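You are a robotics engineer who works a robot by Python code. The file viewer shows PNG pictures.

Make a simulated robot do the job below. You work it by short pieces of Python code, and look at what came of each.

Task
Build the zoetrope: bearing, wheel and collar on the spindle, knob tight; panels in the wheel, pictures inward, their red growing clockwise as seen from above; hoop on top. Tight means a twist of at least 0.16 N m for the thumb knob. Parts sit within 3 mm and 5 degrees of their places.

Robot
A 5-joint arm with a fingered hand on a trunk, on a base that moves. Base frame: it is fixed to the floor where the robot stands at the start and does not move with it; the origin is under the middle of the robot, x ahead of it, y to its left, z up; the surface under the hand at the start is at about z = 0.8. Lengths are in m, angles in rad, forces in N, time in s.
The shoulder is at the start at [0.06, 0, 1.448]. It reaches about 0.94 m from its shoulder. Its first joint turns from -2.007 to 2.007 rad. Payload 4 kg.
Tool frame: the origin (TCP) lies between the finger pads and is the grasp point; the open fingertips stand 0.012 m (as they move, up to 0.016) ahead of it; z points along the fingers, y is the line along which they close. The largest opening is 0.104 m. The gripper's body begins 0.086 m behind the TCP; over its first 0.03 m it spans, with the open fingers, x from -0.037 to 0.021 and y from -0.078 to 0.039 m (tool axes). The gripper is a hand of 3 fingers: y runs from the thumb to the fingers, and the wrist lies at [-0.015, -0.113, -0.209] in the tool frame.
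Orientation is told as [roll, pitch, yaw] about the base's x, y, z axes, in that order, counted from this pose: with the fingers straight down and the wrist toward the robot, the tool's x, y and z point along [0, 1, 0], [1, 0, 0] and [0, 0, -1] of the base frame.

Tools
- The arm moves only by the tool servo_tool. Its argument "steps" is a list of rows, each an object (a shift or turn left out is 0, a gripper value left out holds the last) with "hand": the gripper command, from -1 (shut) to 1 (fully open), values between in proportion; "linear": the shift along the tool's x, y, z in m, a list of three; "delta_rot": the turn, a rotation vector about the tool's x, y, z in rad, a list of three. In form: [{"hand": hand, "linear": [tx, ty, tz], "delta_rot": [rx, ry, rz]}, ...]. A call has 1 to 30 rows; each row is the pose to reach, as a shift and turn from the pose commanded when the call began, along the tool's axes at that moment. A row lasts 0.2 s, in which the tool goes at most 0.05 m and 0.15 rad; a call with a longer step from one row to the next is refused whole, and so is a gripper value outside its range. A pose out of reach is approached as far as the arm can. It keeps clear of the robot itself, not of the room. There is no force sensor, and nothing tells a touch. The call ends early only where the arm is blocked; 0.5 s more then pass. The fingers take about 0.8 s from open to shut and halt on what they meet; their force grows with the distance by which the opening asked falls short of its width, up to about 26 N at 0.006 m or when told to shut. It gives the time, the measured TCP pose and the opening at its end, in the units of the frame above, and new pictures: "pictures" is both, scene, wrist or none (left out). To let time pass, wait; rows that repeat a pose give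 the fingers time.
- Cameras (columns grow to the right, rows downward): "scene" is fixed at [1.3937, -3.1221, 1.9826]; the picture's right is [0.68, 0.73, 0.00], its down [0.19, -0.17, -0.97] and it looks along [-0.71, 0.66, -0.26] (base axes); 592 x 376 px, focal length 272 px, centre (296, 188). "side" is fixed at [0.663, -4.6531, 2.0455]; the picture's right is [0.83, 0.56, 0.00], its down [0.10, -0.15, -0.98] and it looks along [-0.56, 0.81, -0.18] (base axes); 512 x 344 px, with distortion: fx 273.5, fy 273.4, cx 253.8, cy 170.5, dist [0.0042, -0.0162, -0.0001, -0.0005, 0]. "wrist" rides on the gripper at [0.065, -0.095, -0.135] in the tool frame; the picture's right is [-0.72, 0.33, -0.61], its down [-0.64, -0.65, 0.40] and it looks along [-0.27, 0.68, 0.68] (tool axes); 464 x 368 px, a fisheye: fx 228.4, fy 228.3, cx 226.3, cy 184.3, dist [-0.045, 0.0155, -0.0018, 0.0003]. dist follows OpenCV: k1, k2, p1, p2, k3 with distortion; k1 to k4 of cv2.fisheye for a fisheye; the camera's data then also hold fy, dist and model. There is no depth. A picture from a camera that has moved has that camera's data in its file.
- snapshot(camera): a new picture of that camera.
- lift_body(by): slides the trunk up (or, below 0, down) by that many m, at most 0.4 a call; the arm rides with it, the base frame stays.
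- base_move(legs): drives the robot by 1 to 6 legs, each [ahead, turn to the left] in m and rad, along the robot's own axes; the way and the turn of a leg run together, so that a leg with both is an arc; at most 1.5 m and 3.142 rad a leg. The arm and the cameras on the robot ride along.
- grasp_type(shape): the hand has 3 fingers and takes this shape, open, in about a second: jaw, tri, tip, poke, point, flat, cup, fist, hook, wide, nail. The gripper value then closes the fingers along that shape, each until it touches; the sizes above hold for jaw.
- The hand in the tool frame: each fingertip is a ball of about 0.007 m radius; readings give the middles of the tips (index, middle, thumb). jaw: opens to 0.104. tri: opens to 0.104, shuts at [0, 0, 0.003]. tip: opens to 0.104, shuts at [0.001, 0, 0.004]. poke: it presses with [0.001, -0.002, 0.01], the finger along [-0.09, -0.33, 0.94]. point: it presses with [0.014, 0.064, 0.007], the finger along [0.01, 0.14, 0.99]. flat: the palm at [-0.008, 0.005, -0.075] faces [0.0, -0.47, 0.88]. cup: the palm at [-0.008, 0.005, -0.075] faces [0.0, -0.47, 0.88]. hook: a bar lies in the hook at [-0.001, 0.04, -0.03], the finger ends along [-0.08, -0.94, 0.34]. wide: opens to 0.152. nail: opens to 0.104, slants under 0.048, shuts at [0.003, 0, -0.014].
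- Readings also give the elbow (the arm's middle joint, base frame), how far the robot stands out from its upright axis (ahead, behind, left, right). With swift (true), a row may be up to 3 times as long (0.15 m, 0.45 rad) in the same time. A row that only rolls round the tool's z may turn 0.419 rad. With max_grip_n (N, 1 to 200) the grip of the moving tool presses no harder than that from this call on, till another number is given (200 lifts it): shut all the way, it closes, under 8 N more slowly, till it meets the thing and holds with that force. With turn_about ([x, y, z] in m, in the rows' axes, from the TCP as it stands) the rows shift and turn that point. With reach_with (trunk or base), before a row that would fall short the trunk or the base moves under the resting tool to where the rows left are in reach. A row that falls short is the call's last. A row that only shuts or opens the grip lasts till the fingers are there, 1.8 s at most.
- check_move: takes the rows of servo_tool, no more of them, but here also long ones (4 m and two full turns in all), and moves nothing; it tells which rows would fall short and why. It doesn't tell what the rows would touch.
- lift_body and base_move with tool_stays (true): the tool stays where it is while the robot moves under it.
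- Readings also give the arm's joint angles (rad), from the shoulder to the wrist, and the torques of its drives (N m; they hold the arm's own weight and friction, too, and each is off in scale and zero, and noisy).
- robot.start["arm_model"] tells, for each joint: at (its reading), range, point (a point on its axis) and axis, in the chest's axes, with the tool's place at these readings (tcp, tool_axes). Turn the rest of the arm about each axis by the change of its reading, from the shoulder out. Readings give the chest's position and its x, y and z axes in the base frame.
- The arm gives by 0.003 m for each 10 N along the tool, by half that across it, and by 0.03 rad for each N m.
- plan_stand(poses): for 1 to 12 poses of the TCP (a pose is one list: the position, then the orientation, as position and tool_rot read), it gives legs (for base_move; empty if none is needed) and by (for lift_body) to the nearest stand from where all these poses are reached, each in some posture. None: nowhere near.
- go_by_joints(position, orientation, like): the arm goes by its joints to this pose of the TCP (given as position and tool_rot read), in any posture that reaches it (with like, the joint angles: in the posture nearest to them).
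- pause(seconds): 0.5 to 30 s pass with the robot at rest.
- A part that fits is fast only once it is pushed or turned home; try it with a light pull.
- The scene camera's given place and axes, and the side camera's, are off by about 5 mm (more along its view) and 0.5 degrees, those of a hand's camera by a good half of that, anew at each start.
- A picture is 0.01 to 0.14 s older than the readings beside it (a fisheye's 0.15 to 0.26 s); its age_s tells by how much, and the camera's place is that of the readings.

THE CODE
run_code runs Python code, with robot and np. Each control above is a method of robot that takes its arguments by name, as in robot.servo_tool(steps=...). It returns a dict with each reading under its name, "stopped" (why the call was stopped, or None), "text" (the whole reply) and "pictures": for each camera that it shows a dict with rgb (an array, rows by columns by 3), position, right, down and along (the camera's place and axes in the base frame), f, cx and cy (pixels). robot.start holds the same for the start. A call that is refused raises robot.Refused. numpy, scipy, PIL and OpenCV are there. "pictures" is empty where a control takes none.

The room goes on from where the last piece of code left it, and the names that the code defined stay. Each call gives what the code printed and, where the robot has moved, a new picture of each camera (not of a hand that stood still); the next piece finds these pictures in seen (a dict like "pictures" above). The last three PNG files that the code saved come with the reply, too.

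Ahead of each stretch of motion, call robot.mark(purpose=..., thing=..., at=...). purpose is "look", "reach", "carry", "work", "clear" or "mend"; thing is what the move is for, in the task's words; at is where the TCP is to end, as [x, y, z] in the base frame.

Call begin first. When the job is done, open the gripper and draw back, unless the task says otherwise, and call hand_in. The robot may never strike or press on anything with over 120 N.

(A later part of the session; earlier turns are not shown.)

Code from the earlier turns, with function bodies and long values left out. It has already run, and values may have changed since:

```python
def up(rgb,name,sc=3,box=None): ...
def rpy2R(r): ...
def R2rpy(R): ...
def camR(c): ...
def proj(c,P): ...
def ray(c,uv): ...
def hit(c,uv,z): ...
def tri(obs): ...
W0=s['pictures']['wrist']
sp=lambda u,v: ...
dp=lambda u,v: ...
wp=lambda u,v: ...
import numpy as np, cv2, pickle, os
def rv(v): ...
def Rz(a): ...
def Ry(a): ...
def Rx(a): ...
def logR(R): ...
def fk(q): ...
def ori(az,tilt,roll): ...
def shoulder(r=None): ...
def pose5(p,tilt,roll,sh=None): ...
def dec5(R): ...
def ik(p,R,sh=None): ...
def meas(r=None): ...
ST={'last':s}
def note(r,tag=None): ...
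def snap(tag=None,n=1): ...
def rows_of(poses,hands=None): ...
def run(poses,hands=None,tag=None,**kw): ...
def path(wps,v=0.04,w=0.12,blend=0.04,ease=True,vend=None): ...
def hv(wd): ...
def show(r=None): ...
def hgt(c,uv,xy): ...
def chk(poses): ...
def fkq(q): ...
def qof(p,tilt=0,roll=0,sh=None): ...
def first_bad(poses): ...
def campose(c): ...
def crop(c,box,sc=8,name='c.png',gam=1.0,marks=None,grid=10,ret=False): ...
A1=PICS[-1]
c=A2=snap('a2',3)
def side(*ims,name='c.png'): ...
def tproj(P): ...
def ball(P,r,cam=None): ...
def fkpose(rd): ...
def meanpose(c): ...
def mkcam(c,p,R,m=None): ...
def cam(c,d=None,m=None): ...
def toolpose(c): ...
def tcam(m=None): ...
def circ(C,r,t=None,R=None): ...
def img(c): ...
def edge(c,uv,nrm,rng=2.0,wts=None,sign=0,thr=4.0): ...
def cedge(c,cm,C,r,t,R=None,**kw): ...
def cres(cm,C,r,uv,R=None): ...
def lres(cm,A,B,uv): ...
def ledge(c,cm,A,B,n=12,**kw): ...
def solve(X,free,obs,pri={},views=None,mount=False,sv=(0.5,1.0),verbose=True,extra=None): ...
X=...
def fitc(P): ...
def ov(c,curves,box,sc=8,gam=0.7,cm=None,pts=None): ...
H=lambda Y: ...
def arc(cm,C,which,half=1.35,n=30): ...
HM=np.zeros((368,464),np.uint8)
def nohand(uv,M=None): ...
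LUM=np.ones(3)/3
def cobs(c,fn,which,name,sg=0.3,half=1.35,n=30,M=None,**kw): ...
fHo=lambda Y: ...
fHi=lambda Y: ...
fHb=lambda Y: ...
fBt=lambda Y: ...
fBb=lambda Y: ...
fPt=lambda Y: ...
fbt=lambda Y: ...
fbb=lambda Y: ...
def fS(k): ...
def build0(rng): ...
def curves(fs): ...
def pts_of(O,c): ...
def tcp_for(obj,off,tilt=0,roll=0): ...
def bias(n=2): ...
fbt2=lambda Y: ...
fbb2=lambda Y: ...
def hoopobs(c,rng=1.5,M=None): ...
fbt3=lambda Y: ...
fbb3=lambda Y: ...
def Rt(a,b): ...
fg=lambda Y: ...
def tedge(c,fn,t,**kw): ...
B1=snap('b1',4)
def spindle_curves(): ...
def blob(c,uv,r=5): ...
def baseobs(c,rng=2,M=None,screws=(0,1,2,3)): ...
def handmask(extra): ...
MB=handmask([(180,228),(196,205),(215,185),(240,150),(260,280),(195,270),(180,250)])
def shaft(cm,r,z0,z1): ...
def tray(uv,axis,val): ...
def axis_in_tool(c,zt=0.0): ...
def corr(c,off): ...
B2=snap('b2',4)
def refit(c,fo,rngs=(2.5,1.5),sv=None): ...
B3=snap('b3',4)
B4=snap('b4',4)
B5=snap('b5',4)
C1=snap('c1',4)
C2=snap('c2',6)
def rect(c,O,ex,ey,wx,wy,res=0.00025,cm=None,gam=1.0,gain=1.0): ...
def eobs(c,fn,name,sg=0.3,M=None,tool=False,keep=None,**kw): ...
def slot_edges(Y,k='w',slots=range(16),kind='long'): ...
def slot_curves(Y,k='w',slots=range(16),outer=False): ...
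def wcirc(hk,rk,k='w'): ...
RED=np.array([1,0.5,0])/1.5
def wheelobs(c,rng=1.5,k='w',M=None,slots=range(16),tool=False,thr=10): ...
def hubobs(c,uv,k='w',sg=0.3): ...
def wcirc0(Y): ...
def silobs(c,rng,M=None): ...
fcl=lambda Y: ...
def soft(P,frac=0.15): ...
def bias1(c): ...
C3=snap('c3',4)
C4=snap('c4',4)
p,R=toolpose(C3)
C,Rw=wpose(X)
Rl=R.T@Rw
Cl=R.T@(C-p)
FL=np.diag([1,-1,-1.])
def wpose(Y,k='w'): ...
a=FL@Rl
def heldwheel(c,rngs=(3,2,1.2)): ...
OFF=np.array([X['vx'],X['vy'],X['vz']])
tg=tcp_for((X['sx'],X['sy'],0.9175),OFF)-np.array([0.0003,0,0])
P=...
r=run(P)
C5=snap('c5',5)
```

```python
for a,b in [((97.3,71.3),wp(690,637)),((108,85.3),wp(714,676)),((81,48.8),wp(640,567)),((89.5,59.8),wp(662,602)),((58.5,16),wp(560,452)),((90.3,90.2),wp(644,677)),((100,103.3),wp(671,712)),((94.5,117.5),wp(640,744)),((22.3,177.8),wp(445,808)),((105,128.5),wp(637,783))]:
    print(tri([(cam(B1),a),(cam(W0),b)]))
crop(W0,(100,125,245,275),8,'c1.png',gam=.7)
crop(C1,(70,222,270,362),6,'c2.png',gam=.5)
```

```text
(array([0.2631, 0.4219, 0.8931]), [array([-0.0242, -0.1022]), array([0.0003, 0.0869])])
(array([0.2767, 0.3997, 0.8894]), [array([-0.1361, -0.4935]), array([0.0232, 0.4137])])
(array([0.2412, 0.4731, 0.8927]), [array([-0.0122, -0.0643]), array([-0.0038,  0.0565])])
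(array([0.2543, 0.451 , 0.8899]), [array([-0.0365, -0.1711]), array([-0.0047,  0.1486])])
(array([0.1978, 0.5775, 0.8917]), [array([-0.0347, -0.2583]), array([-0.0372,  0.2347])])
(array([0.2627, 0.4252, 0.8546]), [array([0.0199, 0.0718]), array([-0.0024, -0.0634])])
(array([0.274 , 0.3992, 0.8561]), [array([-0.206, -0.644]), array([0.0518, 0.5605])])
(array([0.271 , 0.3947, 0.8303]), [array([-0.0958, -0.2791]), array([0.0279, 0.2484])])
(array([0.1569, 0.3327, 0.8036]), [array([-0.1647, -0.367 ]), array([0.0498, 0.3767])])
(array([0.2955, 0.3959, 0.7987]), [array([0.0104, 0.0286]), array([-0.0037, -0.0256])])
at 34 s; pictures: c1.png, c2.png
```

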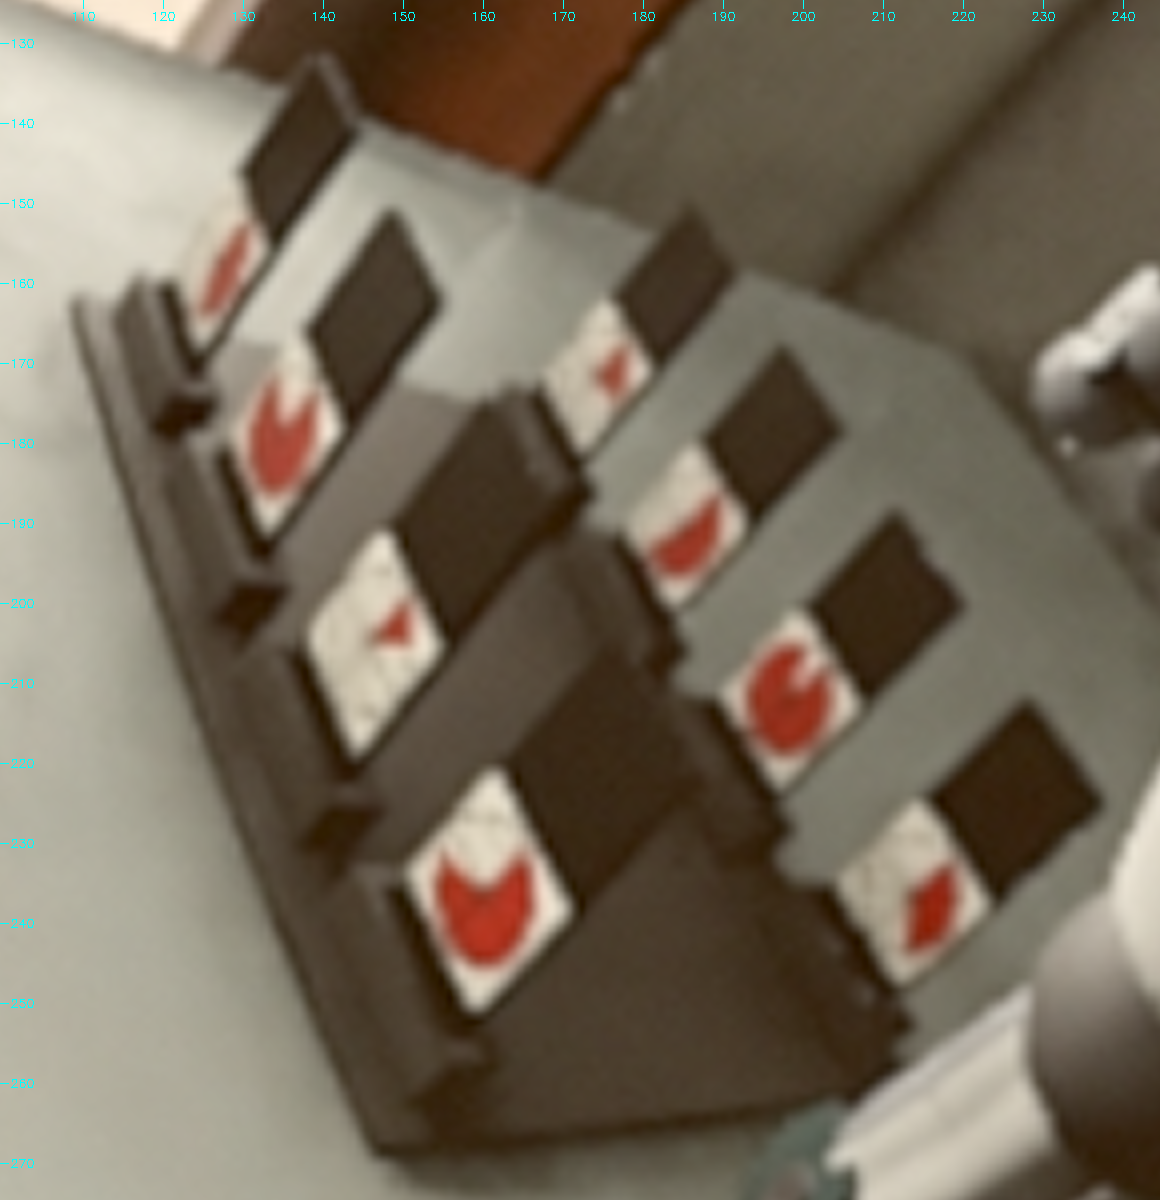

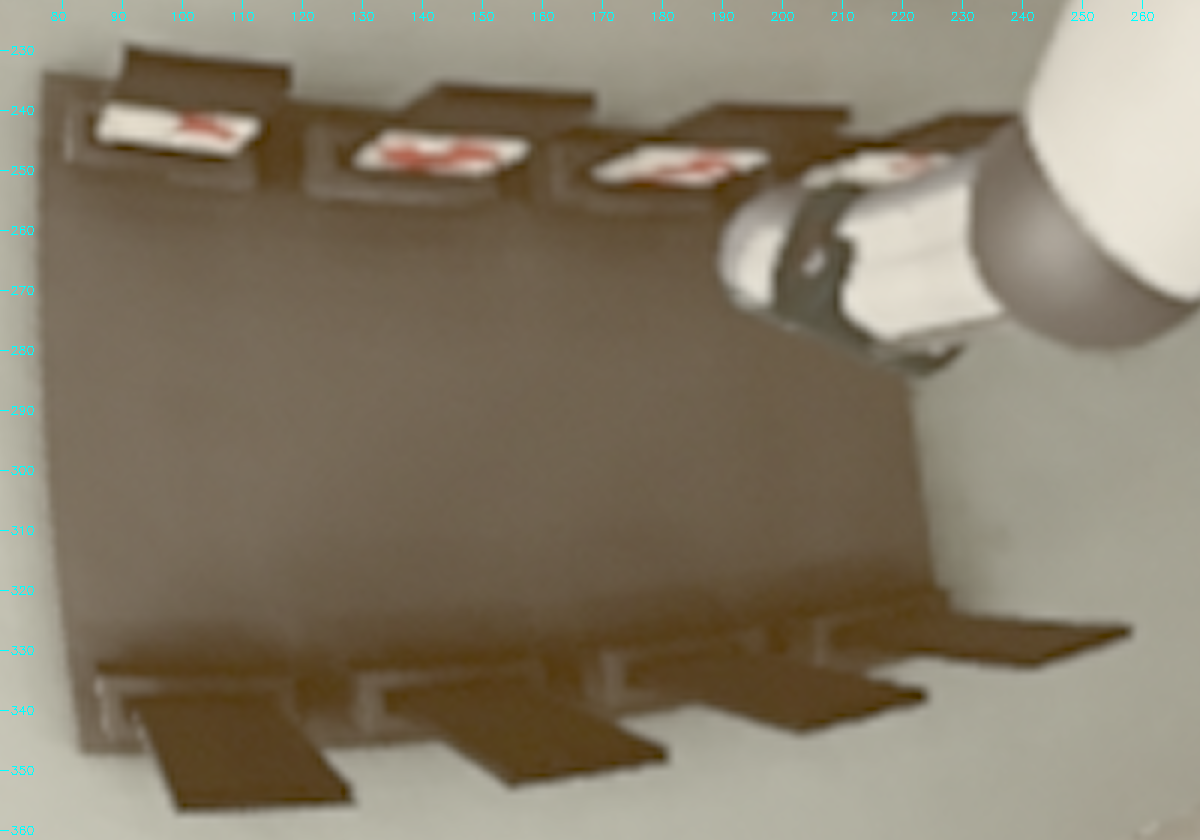

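```python
lib5=r'''
UP=np.array([0,0,1.])
def rframe(Y,k):
    a=Y[k+'a']; return np.array([Y[k+'x'],Y[k+'y'],0]),np.array([np.cos(a),np.sin(a),0]),np.array([-np.sin(a),np.cos(a),0])
def rpanel(Y,k,j,i):
    """top-centre of the panel, and its axes: left, back (away from the picture), up"""
    O,eu,ev=rframe(Y,k); return O+eu*(j-.5)*Y['dU']+ev*(i-1.5)*Y['dV']+UP*Y['ptop'],np.array([ev,eu,UP]).T
def pic_edges(Y,T,A,sides=True):
    ev,eu,up_=A.T; O=T-eu*Y['Tp']/2; P=[];D=[];N=[]; w=Y['Wq']/2
    for t in(-.6,0,.6):
        P+=[O-up_*Y['q1']+ev*t*w,O-up_*Y['q2']+ev*t*w]; D+=[ev,ev]; N+=[-up_,up_]
        if sides:
            for s_ in(-1,1): P.append(O-up_*((Y['q1']+Y['q2'])/2+t*(Y['q2']-Y['q1'])/2)+ev*s_*w); D.append(up_); N.append(-ev*s_)
    return np.array(P),np.array(D),np.array(N)
def sil_edges(Y,T,A,cp,hs=(0.006,0.014,0.022,0.029),top=True,bottom=False):
    """outline of the plate as seen from cp"""
    ev,eu,up_=A.T; v=A.T@(cp-T); P=[];D=[];N=[]; t2=Y['Tp']/2; w=Y['Wp']/2; sv=np.sign(v[1])
    if top:
        for t in(-.6,0,.6): P.append(T-eu*sv*t2+ev*t*w); D.append(ev); N.append(up_)
    if bottom:
        for t in(-.7,-.35,0,.35,.7): P.append(T+eu*sv*t2+ev*t*w-up_*Y['Hp']); D.append(ev); N.append(-up_)
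    for s_ in(-1,1):
        e=-sv if v[0]*s_>w else sv
        for h in hs: P.append(T+eu*e*t2+ev*s_*w-up_*h); D.append(up_); N.append(ev*s_)
    return np.array(P),np.array(D),np.array(N)
def cat(L): return tuple(np.vstack([l[i] for l in L]) for i in range(3))
def plate_edges(Y,k,cp):
    O,eu,ev=rframe(Y,k); O=O+eu*Y['rou']; P=[];D=[];N=[]
    for n,d,a,b in[(eu,ev,Y['rU'],Y['rV']),(-eu,ev,Y['rU'],Y['rV']),(ev,eu,Y['rV'],Y['rU']),(-ev,eu,Y['rV'],Y['rU'])]:
        near=(cp-O-n*a)@n>0
        if n is eu: continue
        for t in np.linspace(-.75,.75,8): P.append(O+n*a+d*b*t+UP*(Y['zt'] if near else Y['zt']+Y['rh'])); D.append(d); N.append(n)
    return np.array(P),np.array(D),np.array(N)
def panel_curves(Y,T,A,H=None):
    ev,eu,up_=A.T; H=H or Y['Hp']; w=Y['Wp']/2; q=Y['Wq']/2; O=T-eu*Y['Tp']/2
    return [np.array([O+ev*w,O-ev*w,O-ev*w-up_*H,O+ev*w-up_*H,O+ev*w]),np.array([O+ev*q-up_*Y['q1'],O-ev*q-up_*Y['q1'],O-ev*q-up_*Y['q2'],O+ev*q-up_*Y['q2'],O+ev*q-up_*Y['q1']])]
GB=np.array([0,.5,.5])
def rackobs(c,k,which,rng=1.5,M=None,plate=True):
    cp=cam(c)['position']; O=[]
    vis=[(j,i) for j,i in which if (lambda T,A:-(cp-T+UP*.05)@A[:,1]/np.linalg.norm(cp-T+UP*.05))(*rpanel(X,k,j,i))>0.2]
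    if vis: O+=eobs(c,lambda Y:cat([pic_edges(Y,*rpanel(Y,k,j,i),sides=False) for j,i in vis]),k+'pic',M=M,wts=RED,sign=1,rng=rng,thr=20,sg=0.35)
    if which: O+=eobs(c,lambda Y:cat([sil_edges(Y,*rpanel(Y,k,j,i),cp) for j,i in which]),k+'sil',M=M,wts=LUM,sign=1,rng=rng,thr=15,sg=0.35)
    if plate: O+=eobs(c,lambda Y:plate_edges(Y,k,cp),k+'pl',M=M,wts=LUM,sign=1,rng=rng,thr=12,sg=0.35)
    return O
def rack_curves(k,which=None):
    O,eu,ev=rframe(X,k); O=O+eu*X['rou']
    out=[np.vstack([np.linspace(O+eu*X['rU']*a+ev*X['rV']*b,O+eu*X['rU']*c+ev*X['rV']*d,8) for a,b,c,d in[(1,1,1,-1),(1,-1,-1,-1),(-1,-1,-1,1),(-1,1,1,1)]])+UP*X['zt']]
    for j,i in (ALL if which is None else which): out+=panel_curves(X,*rpanel(X,k,j,i),H=0.072)
    return out
ALL=[(j,i) for j in(0,1) for i in range(4)]
'''
exec(lib5)
a=np.arctan2(0.2631-0.1978,0.5775-0.4219); eu=np.array([np.cos(a),np.sin(a)]); ev=np.array([-np.sin(a),np.cos(a)])
O_=np.array([0.270,0.411])+ev*1.5*0.056-eu*0.0625
X.update(Lx=O_[0],Ly=O_[1],La=a,dU=0.125,dV=0.056,ptop=0.891,Tp=0.002,Wp=0.028,Wq=0.027,q1=0.035,q2=0.063,Hp=0.086,rU=0.076,rV=0.112,rou=0.0,rh=0.004)
q=hit(cam(C1),np.array([(76.5,233.5),(83,347.3),(228,322)]),0.803); print(a,q)
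d=q[0]-q[1]; ar=np.arctan2(d[1],d[0]); X['Ra']=ar; O_=(q[0]+q[1])[:2]/2-np.array([-np.sin(ar),np.cos(ar)])*0.112; X['Rx'],X['Ry']=O_; print(ar,O_,np.linalg.norm(d),np.linalg.norm(q[2]-q[1]))
side(ov(W0,rack_curves('L'),(100,125,245,275),4),ov(B1,rack_curves('L'),(0,10,115,185),4),name='c1.png')
side(ov(C1,rack_curves('R'),(70,222,270,362),4),ov(B1,rack_curves('R'),(215,295,355,368),4),name='c2.png')
```

```text
0.3973438788900395 [[ 0.4426  0.0427  0.803 ]
 [ 0.3046 -0.0158  0.803 ]
 [ 0.4064 -0.2215  0.803 ]]
0.4003201744404392 [ 0.4173 -0.0897] 0.1498975379124207 0.2295596051505152
at 34 s; pictures: c1.png, c2.png
```

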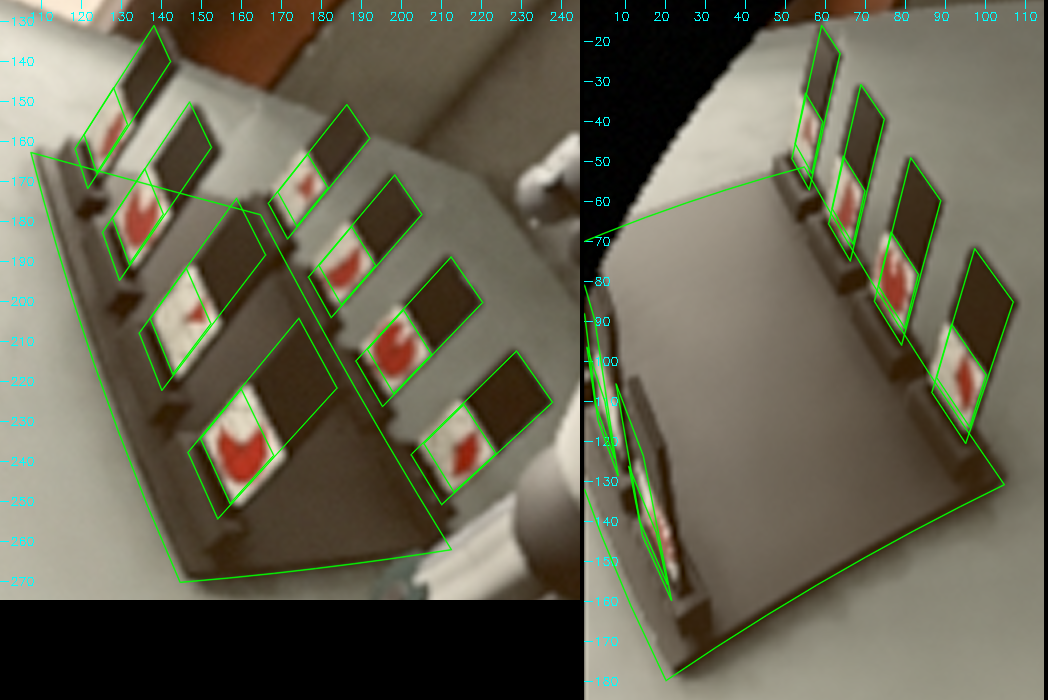

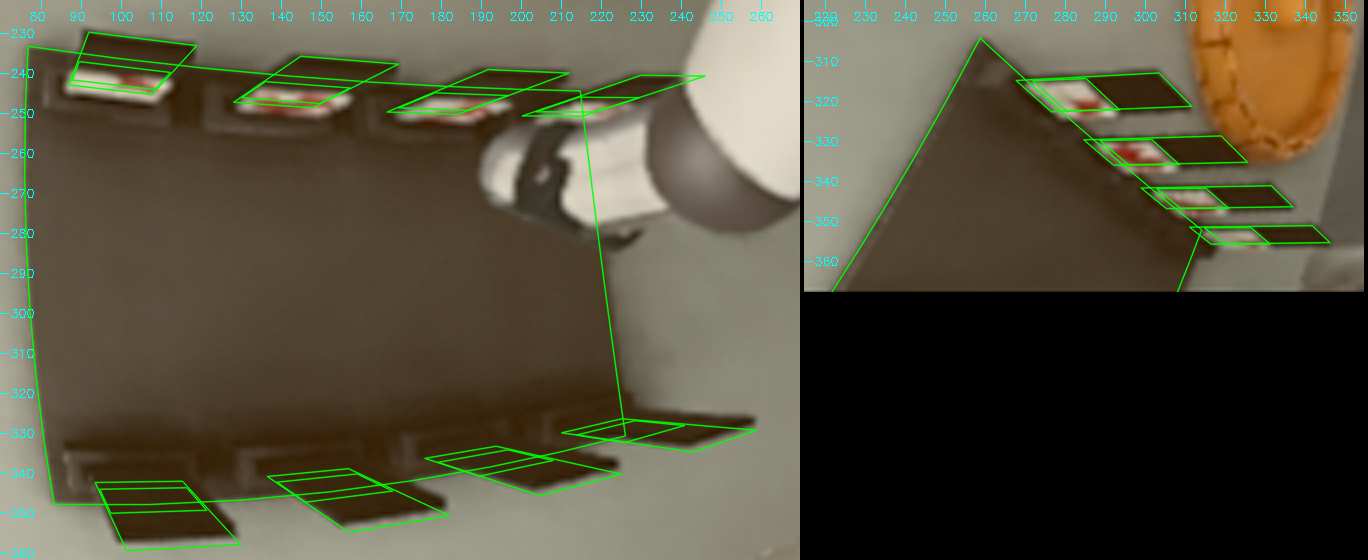

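```python
def rpanel(Y,k,j,i):
    O,eu,ev=rframe(Y,k); l=Y.get(f'{k}{j}{i}l',0)+Y['lean']; up_=UP*np.cos(l)+eu*np.sin(l); e2=eu*np.cos(l)-UP*np.sin(l)
    return O+eu*(j-.5)*Y['dU']+ev*((i-1.5)*Y['dV']+Y.get(f'{k}{j}{i}s',0))+UP*(Y['ptop']-0.08)+up_*0.08,np.array([ev,e2,up_]).T
X.update(lean=0.0,dU=0.120); X['Lx']+=0.0025*eu[0]; X['Ly']+=0.0025*eu[1]; X['rou']=-0.001; X['rU']=0.075
BK=[(1,i) for i in range(4)]; FR=[(0,i) for i in range(4)]
def racks_all(rng):
    O=rackobs(W0,'L',ALL,rng)+rackobs(A1,'L',BK,rng)+rackobs(C1,'R',ALL,rng,M=MB)
    for c in (B1,B2,B3,B4,B5): O+=rackobs(c,'L',BK,rng,M=MB)+rackobs(c,'R',BK,rng,M=MB)
    return O
FRK='Lx Ly La Rx Ry Ra dU dV ptop Wp q1 q2 rU rV rou lean'.split()
for rng in (3,2,1.5,1.2):
    O=racks_all(rng); solve(X,FRK,O,verbose=2 if rng==1.2 else 0)
side(ov(W0,rack_curves('L'),(100,125,245,275),5),ov(B1,rack_curves('L'),(0,10,115,185),5),name='c1.png')
side(ov(C1,rack_curves('R'),(70,222,270,362),4),ov(B1,rack_curves('R'),(215,295,355,368),4),name='c2.png')
```

```text
cost 57.5 Lx=179.6(0.3) Ly=464.6(0.3) La=401.7(1.4) Rx=415.9(0.3) Ry=-90.2(0.3) Ra=401.7(1.3) dU=121.1(0.3) dV=56.2(0.2) ptop=891.0(0.2) Wp=31.7(0.3) q1=34.3(0.3) q2=64.7(0.4) rU=52000.1(0.0) rV=-181037.4(0.0) rou=51926.5(0.0) lean=23.8(5.1)
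start/Lpic:0.29n48; start/Lsil:0.48n63; a1/Lpic:0.17n24; a1/Lsil:0.35n42; c1/Rpic:0.43n12; c1/Rsil:0.49n56; b1/Lpic:0.32n24; b1/Lsil:0.27n44; b1/Rpic:0.21n24; b1/Rsil:0.26n42; b2/Lpic:0.16n24; b2/Lsil:0.20n39; b2/Rpic:0.17n24; b2/Rsil:0.24n44; b3/Lpic:0.17n23; b3/Lsil:0.19n36; b3/Rpic:0.17n24; b3/Rsil:0.24n44; b4/Lpic:0.19n16; b4/Lsil:0.38n17; b4/Rpic:0.12n24; b4/Rsil:0.24n33; b5/Lpic:0.22n24; b5/Lsil:0.40n42; b5/Rpic:0.42n23; b5/Rsil:0.45n44
at 34 s; pictures: c1.png, c2.png
```

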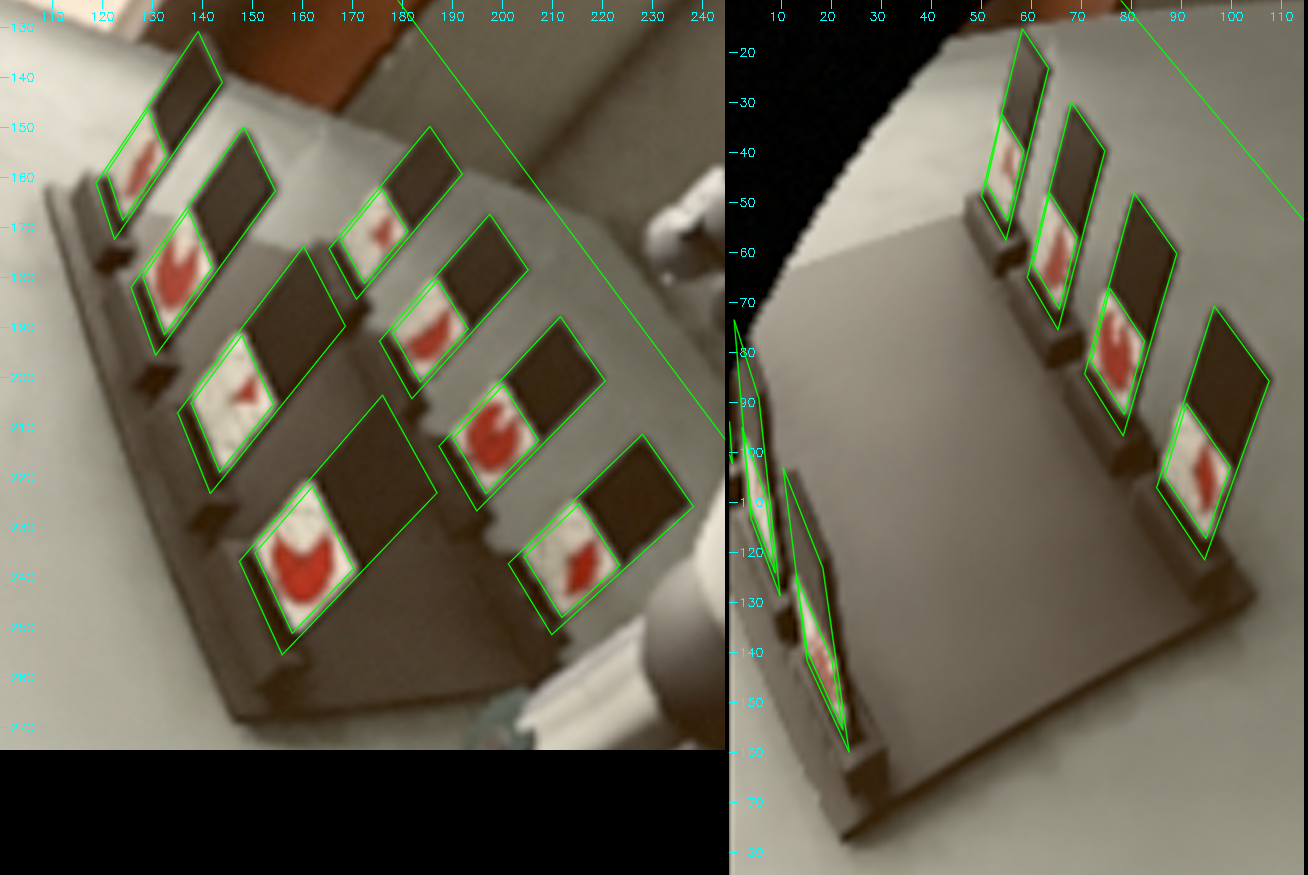

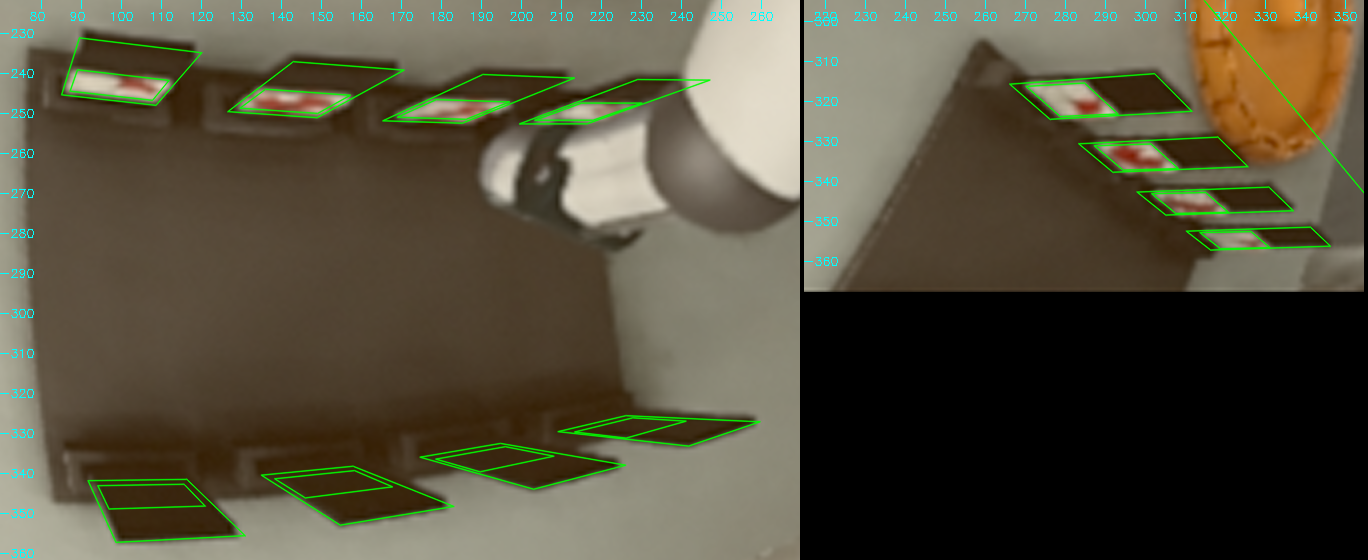

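```python
X.update(rU=0.074,rV=0.1115,rou=0.0,Tp=0.003,Wp=0.030)
FRK='Lx Ly La Rx Ry Ra dU dV ptop Wp Tp q1 q2 rU rV lean'.split()
for rng in (2.5,1.5,1.2):
    O=racks_all(rng); solve(X,FRK,O,verbose=1 if rng==1.2 else 0)
def wheelmask(c):
    M=MB.copy(); C,R=wpose(X,'v'); pts=np.vstack([proj(tcam(),circ(C+R[:,2]*h,0.111,R=R)) for h in(0,0.018)])
    cv2.fillConvexPoly(M,cv2.convexHull(pts.astype(np.int32)),1); return M
def loc_racks(c,g,M): return rackobs(c,'L',BK,g,M=M)+rackobs(c,'R',BK,g,M=M)+hoopobs(c,g,M=M)
M=wheelmask(C5)
O=refit(C5,lambda c,g:loc_racks(c,g,M),rngs=(2,1.2))
OFF=np.array([X['vx'],X['vy'],X['vz']]); print(OFF,axis_in_tool(C5,OFF[2]),corr(C5,OFF),toolpose(C5)[0])
# the same way of locating, tried on a view where the spindle was seen
d0=B2['d'].copy(); a0=axis_in_tool(B2,0.01); refit(B2,lambda c,g:loc_racks(c,g,M),rngs=(1.2,)); print(a0,axis_in_tool(B2,0.01)); B2['d']=d0
d0=B1['d'].copy(); a0=axis_in_tool(B1,0.04); refit(B1,lambda c,g:loc_racks(c,g,M),rngs=(1.2,)); print(a0,axis_in_tool(B1,0.04)); B1['d']=d0
```

```text
cost 82.6 Lx=180.6(0.4) Ly=464.6(0.2) La=401.9(1.2) Rx=416.9(0.4) Ry=-90.0(0.2) Ra=401.5(1.2) dU=121.0(0.2) dV=56.3(0.1) ptop=890.4(0.3) Wp=29.7(0.5) Tp=3.4(0.3) q1=33.2(0.4) q2=64.1(0.5) rU=74.5(0.4) rV=112.9(0.2) lean=9.1(5.6)
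cost 11.0 
c5/Lpic:0.12n24; c5/Lsil:0.17n41; c5/Lpl:0.31n6; c5/Rpic:0.18n21; c5/Rsil:0.17n44; c5/Ho:0.14n29; c5/Hi:0.09n9
c5 [-0.2 -0.7  1.1  1.1  0.  -1.1]; 
[-0.0023  0.0005  0.022 ] [-0.0019 -0.0007  0.022 ] [-0.0012 -0.0004  0.    ] [0.3079 0.1942 0.9399]
cost 7.2 
b2/Lpic:0.15n24; b2/Lsil:0.20n39; b2/Lpl:0.22n8; b2/Rpic:0.18n24; b2/Rsil:0.14n44; b2/Rpl:0.28n2; b2/Ho:0.17n29; b2/Hi:0.06n11
b2 [ 0.4 -0.1  0.7  0.5 -0.6  0.3]; 
[-0.0038  0.0012  0.01  ] [-0.004  0.001  0.01 ]
cost 9.3 
b1/Lpic:0.13n24; b1/Lsil:0.14n44; b1/Lpl:0.19n6; b1/Rpic:0.21n21; b1/Rsil:0.14n41; b1/Ho:0.10n29; b1/Hi:0.10n8
b1 [ 0.5 -0.8  1.3  1.4  0.3 -2.3]; 
[-0.0014 -0.0001  0.04  ] [-0.0011 -0.      0.04  ]
at 34 s; pictures: none, as the robot has not moved
```

```python
e=corr(C5,OFF)
t1=ST['p']+e+[0,0,-0.004]; t2=t1+[0,0,-0.013]
r=run(path([(t1,0,0),(t2,0,0)],v=0.004,blend=0.001,ease=False)); show(); print(r['fingertips']); C6=snap('c6',4)
heldwheel(C6); M=wheelmask(C6); O=refit(C6,lambda c,g:loc_racks(c,g,M),rngs=(2,1.2))
OFF=np.array([X['vx'],X['vy'],X['vz']]); print(OFF,axis_in_tool(C6,OFF[2]),corr(C6,OFF),toolpose(C6)[0])
```

```text
t 35.2 pos [0.3047 0.1936 0.9219] cmd [0.3051 0.1939 0.9221] d(mm) [-0.4 -0.3 -0.2] dR(mrad) [-0.8 -0.6 -1.1] az,tilt,roll [ 0.617  0.    -0.002] w 0.0239
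  q [-0.62, 1.429, 0.0, 2.229, 0.0, -1.161, 0.0] tau [0.47, -14.42, -0.6, 1.52, 0.01, -1.06, 0.0] base [-0.0009, 0.0002, 0.004] chest [-0.0001, 0.0004, 1.4476]
[[0.006, 0.0175, 0.0029], [-0.0113, 0.0175, 0.0041], [-0.0001, -0.0209, 0.0022]]
cost 8.5 vx=-2.2(0.2) vy=0.5(0.2) vz=21.9(0.2) va=-1211.8(1.9) vp=4.4(3.7) vq=-31.5(3.2)
-/sl:0.40n97; -/se:0.53n24

cost 9.5 
c6/Lpic:0.11n24; c6/Lsil:0.17n39; c6/Lpl:0.38n5; c6/Rpic:0.19n24; c6/Rsil:0.13n44; c6/Rpl:0.23n2; c6/Ho:0.14n29; c6/Hi:0.08n12
c6 [0.6 0.6 0.7 0.8 0.3 0.6]; 
[-0.0022  0.0005  0.0219] [-0.0024  0.001   0.0219] [0.0006 0.0002 0.    ] [0.3061 0.1935 0.9225]
at 35 s; pictures: scene, wrist, side
```

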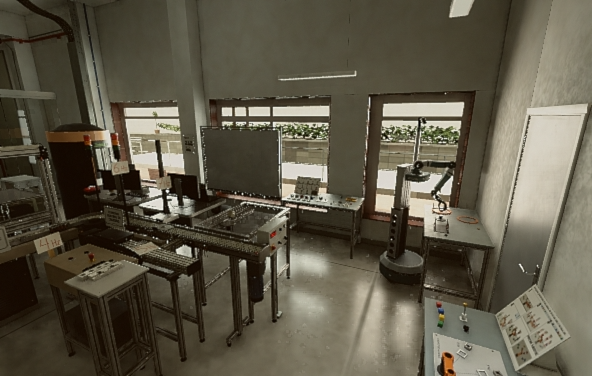

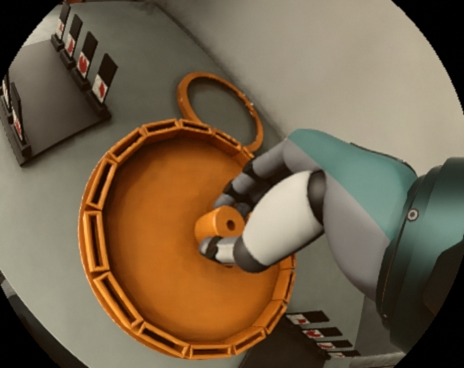

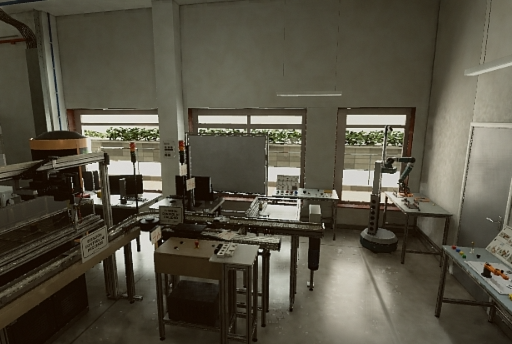

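```python
t1=ST['p']+[0.0003,0.0002,-0.012]; t2=t1.copy(); t2[2]=0.877
P=path([(t1,0,0)],v=0.004,ease=False); P+=[(p,pose5(p,0,0)[0]) for p in np.linspace(t1,t2,7)[1:]]
r=run(P); show(); print(r['fingertips']); C7=snap('c7',4)
heldwheel(C7); M=wheelmask(C7); O=refit(C7,lambda c,g:loc_racks(c,g,M),rngs=(2,1.2))
OFF=np.array([X['vx'],X['vy'],X['vz']]); print(OFF,axis_in_tool(C7,OFF[2]),corr(C7,OFF),toolpose(C7)[0])
O=refit(B5,lambda c,g:baseobs(c,g,M=MB,screws=(0,1,2))+loc_racks(c,g,MB),rngs=(1.2,))
X['bz2']=0.854; X['bR2']=0.019; fb5=lambda Y:((Y['sx'],Y['sy'],Y['bz2']),Y['bR2'])
for g in (2,1.2): solve(X,['bz2','bR2'],cobs(B5,fb5,'all','b',wts=LUM,sign=-1,rng=g,M=HM),verbose=2)
crop(C7,(190,195,260,265),8)
```

```text
t 37.4 pos [0.3052 0.1935 0.8781] cmd [0.3054 0.1941 0.877 ] d(mm) [-0.2 -0.6  1.1] dR(mrad) [-0.8 -0.6 -1.9] az,tilt,roll [ 0.617  0.    -0.002] w 0.0231
  q [-0.621, 1.557, 0.0, 2.096, 0.0, -1.157, 0.002] tau [0.2, -13.56, -0.75, 1.56, 0.05, -0.7, -0.03] base [-0.0009, 0.0002, 0.004] chest [-0.0002, 0.0002, 1.4476]
[[0.007, 0.0175, 0.0041], [-0.0113, 0.0175, 0.0041], [0.0002, -0.0193, 0.002]]
cost 7.4 vx=-2.0(0.2) vy=1.1(0.1) vz=22.0(0.2) va=-1216.2(2.0) vp=8.9(3.7) vq=-12.8(3.1)
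-/sl:0.35n97; -/se:0.52n25

cost 12.9 
c7/Lpic:0.18n21; c7/Lsil:0.16n27; c7/Rpic:0.14n24; c7/Rsil:0.17n44; c7/Rpl:0.26n5; c7/Ho:0.21n30; c7/Hi:0.10n30
c7 [-0.2 -0.4  1.6  0.4 -1.   0.9]; 
[-0.002   0.0011  0.022 ] [-0.0028  0.0016  0.022 ] [ 0.0009 -0.0004  0.    ] [0.3054 0.1935 0.8798]
cost 30.5 
b5/Bt:0.17n9; b5/Bb:0.34n30; b5/s0:0.15n2; b5/s1:0.09n2; b5/s2:0.24n2; b5/Lpic:0.16n24; b5/Lsil:0.24n42; b5/Lpl:0.30n9; b5/Rpic:0.21n23; b5/Rsil:0.18n44; b5/Rpl:0.27n8; b5/Ho:0.14n29; b5/Hi:0.12n26
b5 [ 0.3 -1.2 -3.9 -0.4  0.5 -0.6]; 
cost 10.5 bz2=855.7(0.5) bR2=19.2(0.2)
b5/b:0.64n56

cost 10.3 bz2=855.7(0.5) bR2=19.2(0.2)
b5/b:0.63n56
at 37 s; pictures: scene, wrist, side, c.png
```

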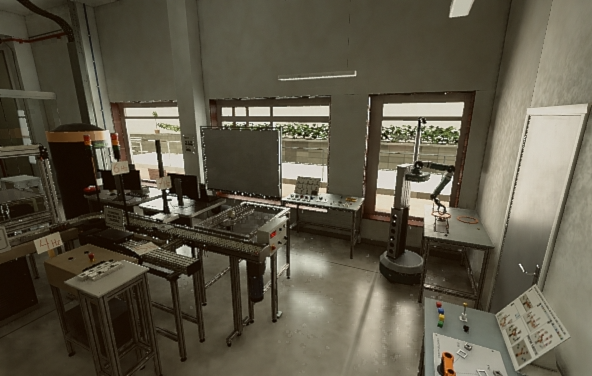

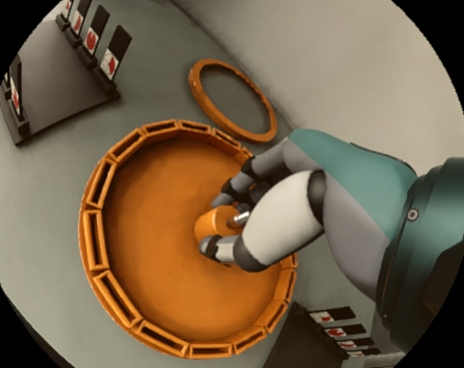

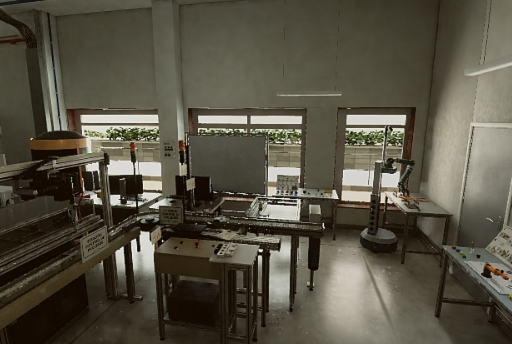

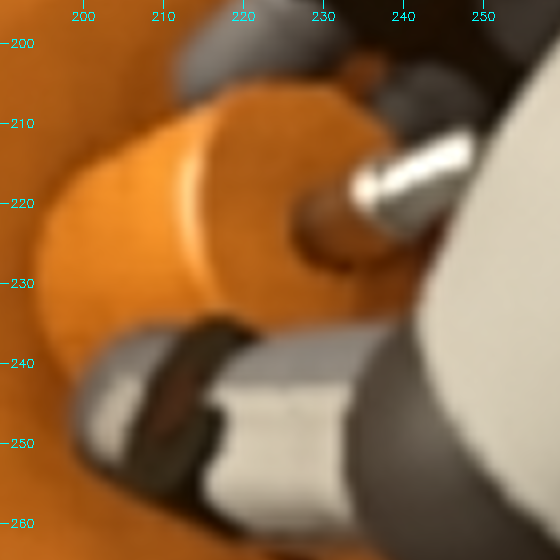

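```python
t1=ST['p']+[0,0,-0.001]; R=pose5(t1,0,0)[0]
r=run([(t1,R),(t1,R)],[None,hv(0.046)]); show()
robot.mark(purpose='clear',thing='wheel',at=[0.306,0.194,0.95])
r=run(soft(path([(t1+[0,0,0.075],0,0)],v=0.035))); show(); D1=snap('d1',5)
robot.mark(purpose='reach',thing='collar',at=[0.701,0.198,0.812])
tg=tcp_for((X['cx'],X['cy'],0.925),(-0.003,0,0))
P=path([((0.36,0.195,0.965),0,0),(tg,0,0)],v=0.045); print(first_bad(P)); r=run(P,[hv(0.04)]*len(P)); show()
z0=ST['last']['chest position'][2]
r=robot.lift_body(by=-0.07); ST['p']=ST['p']+[0,0,r['chest position'][2]-z0]; note(r); show(); D2=snap('d2',5)
side(crop(D1,(60,120,290,360),3,ret=True),ov(D2,[circ((X['cx'],X['cy'],z),0.009) for z in(0.801,0.811)],(165,205,225,265),10))
```

```text
t 38.8 pos [0.3044 0.1946 0.8754] cmd [0.3054 0.1941 0.876 ] d(mm) [-1.   0.5 -0.6] dR(mrad) [-0.8 -0.6 -2.3] az,tilt,roll [ 0.617  0.    -0.002] w 0.046
  q [-0.621, 1.562, 0.0, 2.091, 0.0, -1.155, 0.002] tau [-0.08, -14.36, -0.7, 1.31, 0.0, -0.8, -0.06] base [-0.0009, 0.0002, 0.004] chest [-0.0003, 0.0002, 1.4476]
t 40.0 pos [0.3061 0.194  0.9516] cmd [0.3054 0.1941 0.951 ] d(mm) [ 0.7 -0.1  0.6] dR(mrad) [-1.6 -1.2 -2. ] az,tilt,roll [ 0.615  0.    -0.003] w 0.0465
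  q [-0.618, 1.34, 0.0, 2.309, 0.0, -1.152, -0.002] tau [0.17, -13.82, -0.71, 1.2, 0.0, -0.7, -0.03] base [-0.0009, 0.0002, 0.004] chest [-0.0003, 0.0002, 1.4476]
(None, None)
t 42.6 pos [0.7008 0.1992 0.9259] cmd [0.7001 0.2009 0.925 ] d(mm) [ 0.7 -1.7  0.9] dR(mrad) [-3.   3.3  1.8] az,tilt,roll [ 0.28  -0.004 -0.003] w 0.0389
  q [-0.279, 1.552, 0.0, 1.037, 0.0, -0.089, -0.003] tau [-0.46, -21.11, -0.93, -6.36, 0.04, -0.78, 0.02] base [-0.0009, 0.0002, 0.004] chest [-0.0004, 0.0002, 1.4476]
t 44.0 pos [0.7005 0.2002 0.8566] cmd [0.7001 0.2009 0.8559] d(mm) [ 0.4 -0.7  0.7] dR(mrad) [-2.5  1.4  1.8] az,tilt,roll [ 0.28  -0.002 -0.003] w 0.0389
  q [-0.279, 1.553, 0.0, 1.037, 0.0, -0.093, -0.003] tau [0.05, -20.97, -0.46, -6.7, 0.02, -0.7, 0.01] base [-0.0009, 0.0002, 0.004] chest [0.0005, 0.0, 1.3785]
at 44 s; pictures: scene, wrist, side, c.png
```

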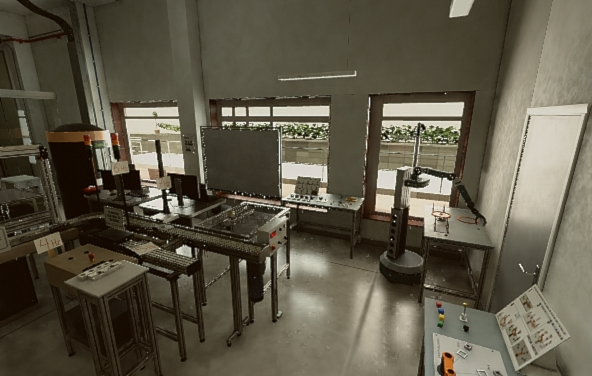

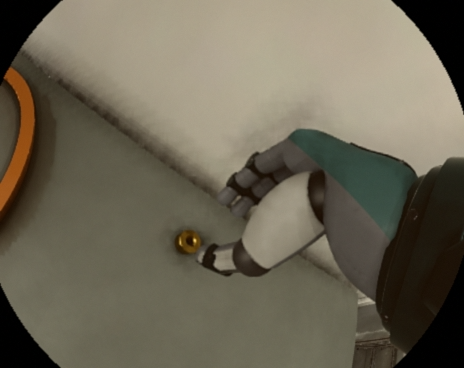

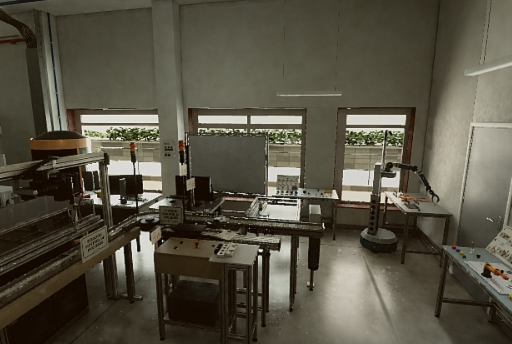

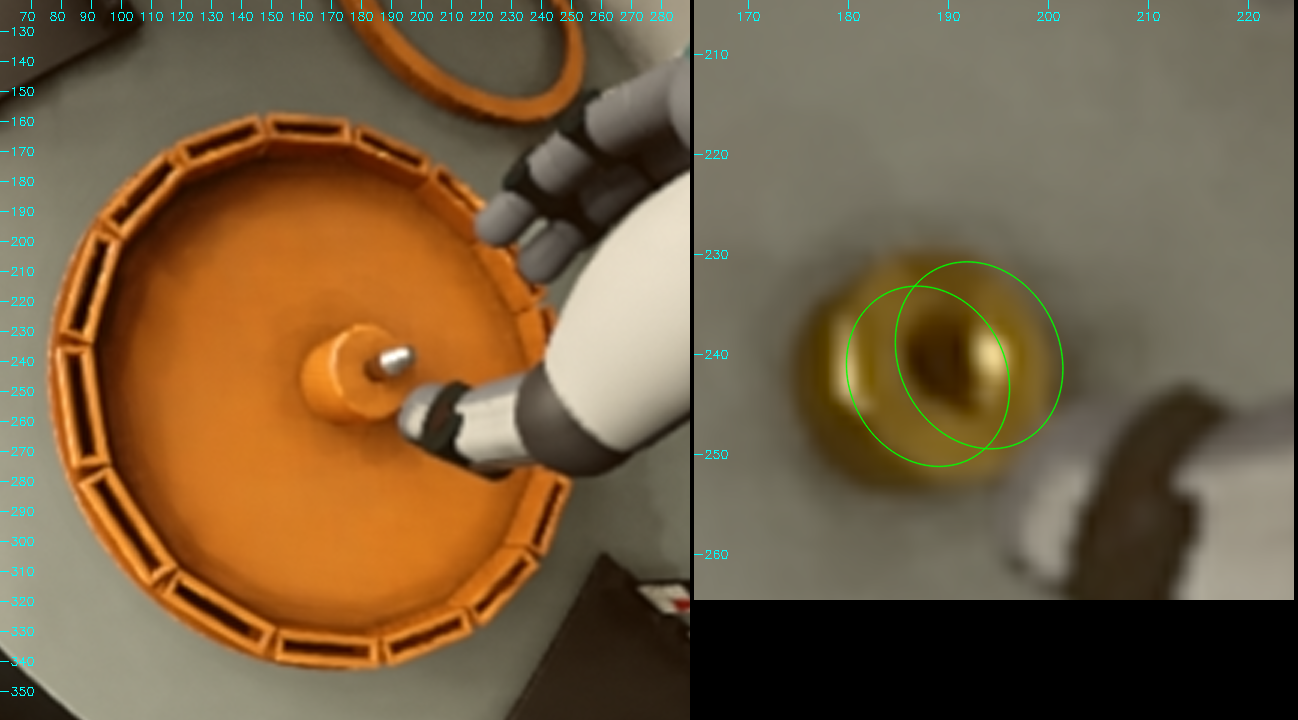

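```python
print('wall',hit(cam(D2),np.array([(100,115),(190,182)]),0.801))
X.update(cR=0.011,cz=0.811); X['cx'],X['cy']=hit(cam(D2),(189.8,240.8),0.811)[:2]
fct=lambda Y:((Y['cx'],Y['cy'],Y['cz']),Y['cR']); fcb=lambda Y:((Y['cx'],Y['cy'],Y['zt']),Y['cR'])
YEL=np.array([.5,.5,-1]); M0=np.zeros_like(HM); MD=M0.copy(); cv2.circle(MD,(207,256),13,1,-1)
for g in (2,1.2):
    O=cobs(D2,fct,'far','ct',wts=YEL,sign=-1,rng=g,M=MD)+cobs(D2,fcb,'near','cb',wts=LUM,sign=1,rng=g,M=MD)+[(D2,'p',fcl,np.array((190,240.6)),0.5,'h')]+[(c,'p',fcl,np.array(uv),0.7,'col') for c,uv in [(W0,(339.2,333.2)),(A2,(258,190)),(C1,wp(273,216))]]
    solve(X,'cx cy cz cR'.split(),O,views=[D2],verbose=2 if g<2 else 0)
side(ov(D2,curves([fct,fcb]),(165,215,215,265),10,pts=pts_of(O,D2)),name='c1.png')
print(bias1(D2))
```

```text
wall [[0.7023 0.3579 0.801 ]
 [0.7492 0.2435 0.801 ]]
cost 5.3 cx=697.1(0.6) cy=199.1(0.5) cz=812.6(0.7) cR=10.7(0.2)
d2/ct:0.10n23; d2/cb:0.12n30; d2/h:0.24n2; start/col:0.54n2; a2/col:0.73n2; c1/col:0.89n2
d2 [ 0.3 -0.5  0.2 -0.1 -0.   0. ]; 
[ 0.0012 -0.0014  0.0007]
at 44 s; pictures: c1.png
```

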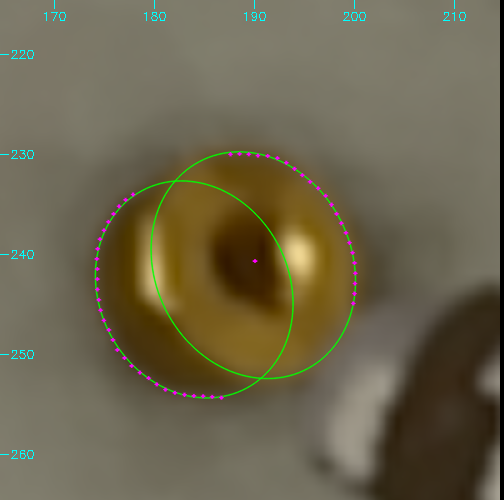

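```python
tg=tcp_for((X['cx'],X['cy'],0.8130),(-0.003,0.0003,0))-bias1(D2)*[.7,.7,0]
r=run(soft(path([(tg+[0,0,0.02],0,0),(tg,0,0)],v=0.02,blend=0.01))); show(); D3=snap('d3',3)
cm=cam(D3); g=fct(X); uv=cedge(D3,cm,np.array(g[0]),g[1],arc(cm,g[0],'near',1.2,12),wts=YEL,rng=2)
a=img(D3); yel=(a@YEL); m=yel[200:255,200:245]>18; ys,xs=np.nonzero(m); cen=np.array([xs.mean()+200,ys.mean()+200]); pr=proj(cm,[X['cx'],X['cy'],0.808]); print(cen,pr)
if np.linalg.norm(cen-pr)<4:
    R=ST['R']; r=run([(tg,R),(tg,R)],[-1,-1],max_grip_n=10); show(); print(r['fingertips'])
    robot.mark(purpose='carry',thing='collar',at=[0.306,0.194,0.897])
    r=run(soft(path([(tg+[-0.004,0,0.03],0,0)],v=0.016))); show(); print(r['fingertips'])
D4=snap('d4',4)
side(ov(D3,curves([fct,fcb]),(190,190,255,265),9),crop(D4,(190,190,255,265),9,gam=.7,ret=True))
```

```text
t 45.3 pos [0.6964 0.2018 0.8124] cmd [0.6952 0.2029 0.813 ] d(mm) [ 1.2 -1.1 -0.6] dR(mrad) [-0.8  2.9 -1.9] az,tilt,roll [ 0.285 -0.003 -0.   ] w 0.0389
  q [-0.284, 1.689, 0.0, 0.887, 0.0, -0.079, 0.0] tau [-0.5, -20.62, -0.57, -6.65, 0.03, -0.77, 0.04] base [-0.0009, 0.0002, 0.004] chest [0.0008, 0.0001, 1.3785]
[218.059  228.6096] [219.747  229.6439]
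t 47.2 pos [0.6964 0.2019 0.8123] cmd [0.6952 0.2029 0.813 ] d(mm) [ 1.2 -1.  -0.7] dR(mrad) [-0.8  2.9 -1.9] az,tilt,roll [ 0.285 -0.003 -0.   ] w 0.0151
  q [-0.284, 1.689, 0.0, 0.888, 0.0, -0.079, 0.0] tau [-0.1, -21.5, -1.06, -6.38, 0.0, -0.78, -0.04] base [-0.0009, 0.0002, 0.004] chest [0.0008, 0.0002, 1.3785]
[[0.0058, 0.0123, 0.0043], [-0.0116, 0.0131, 0.0041], [-0.0004, -0.0166, 0.0021]]
t 48.4 pos [0.6923 0.2002 0.8435] cmd [0.6912 0.2029 0.843 ] d(mm) [ 1.1 -2.7  0.5] dR(mrad) [-0.8  2.9 -3.4] az,tilt,roll [ 0.285 -0.003 -0.   ] w 0.0148
  q [-0.286, 1.574, 0.0, 1.042, 0.0, -0.12, 0.002] tau [-0.2, -21.67, -1.02, -6.43, 0.03, -0.79, -0.01] base [-0.0009, 0.0002, 0.004] chest [0.0009, 0.0001, 1.3785]
[[0.0058, 0.0123, 0.0043], [-0.0107, 0.0133, 0.0043], [-0.0004, -0.0166, 0.0021]]
at 48 s; pictures: scene, wrist, side, c.png
```

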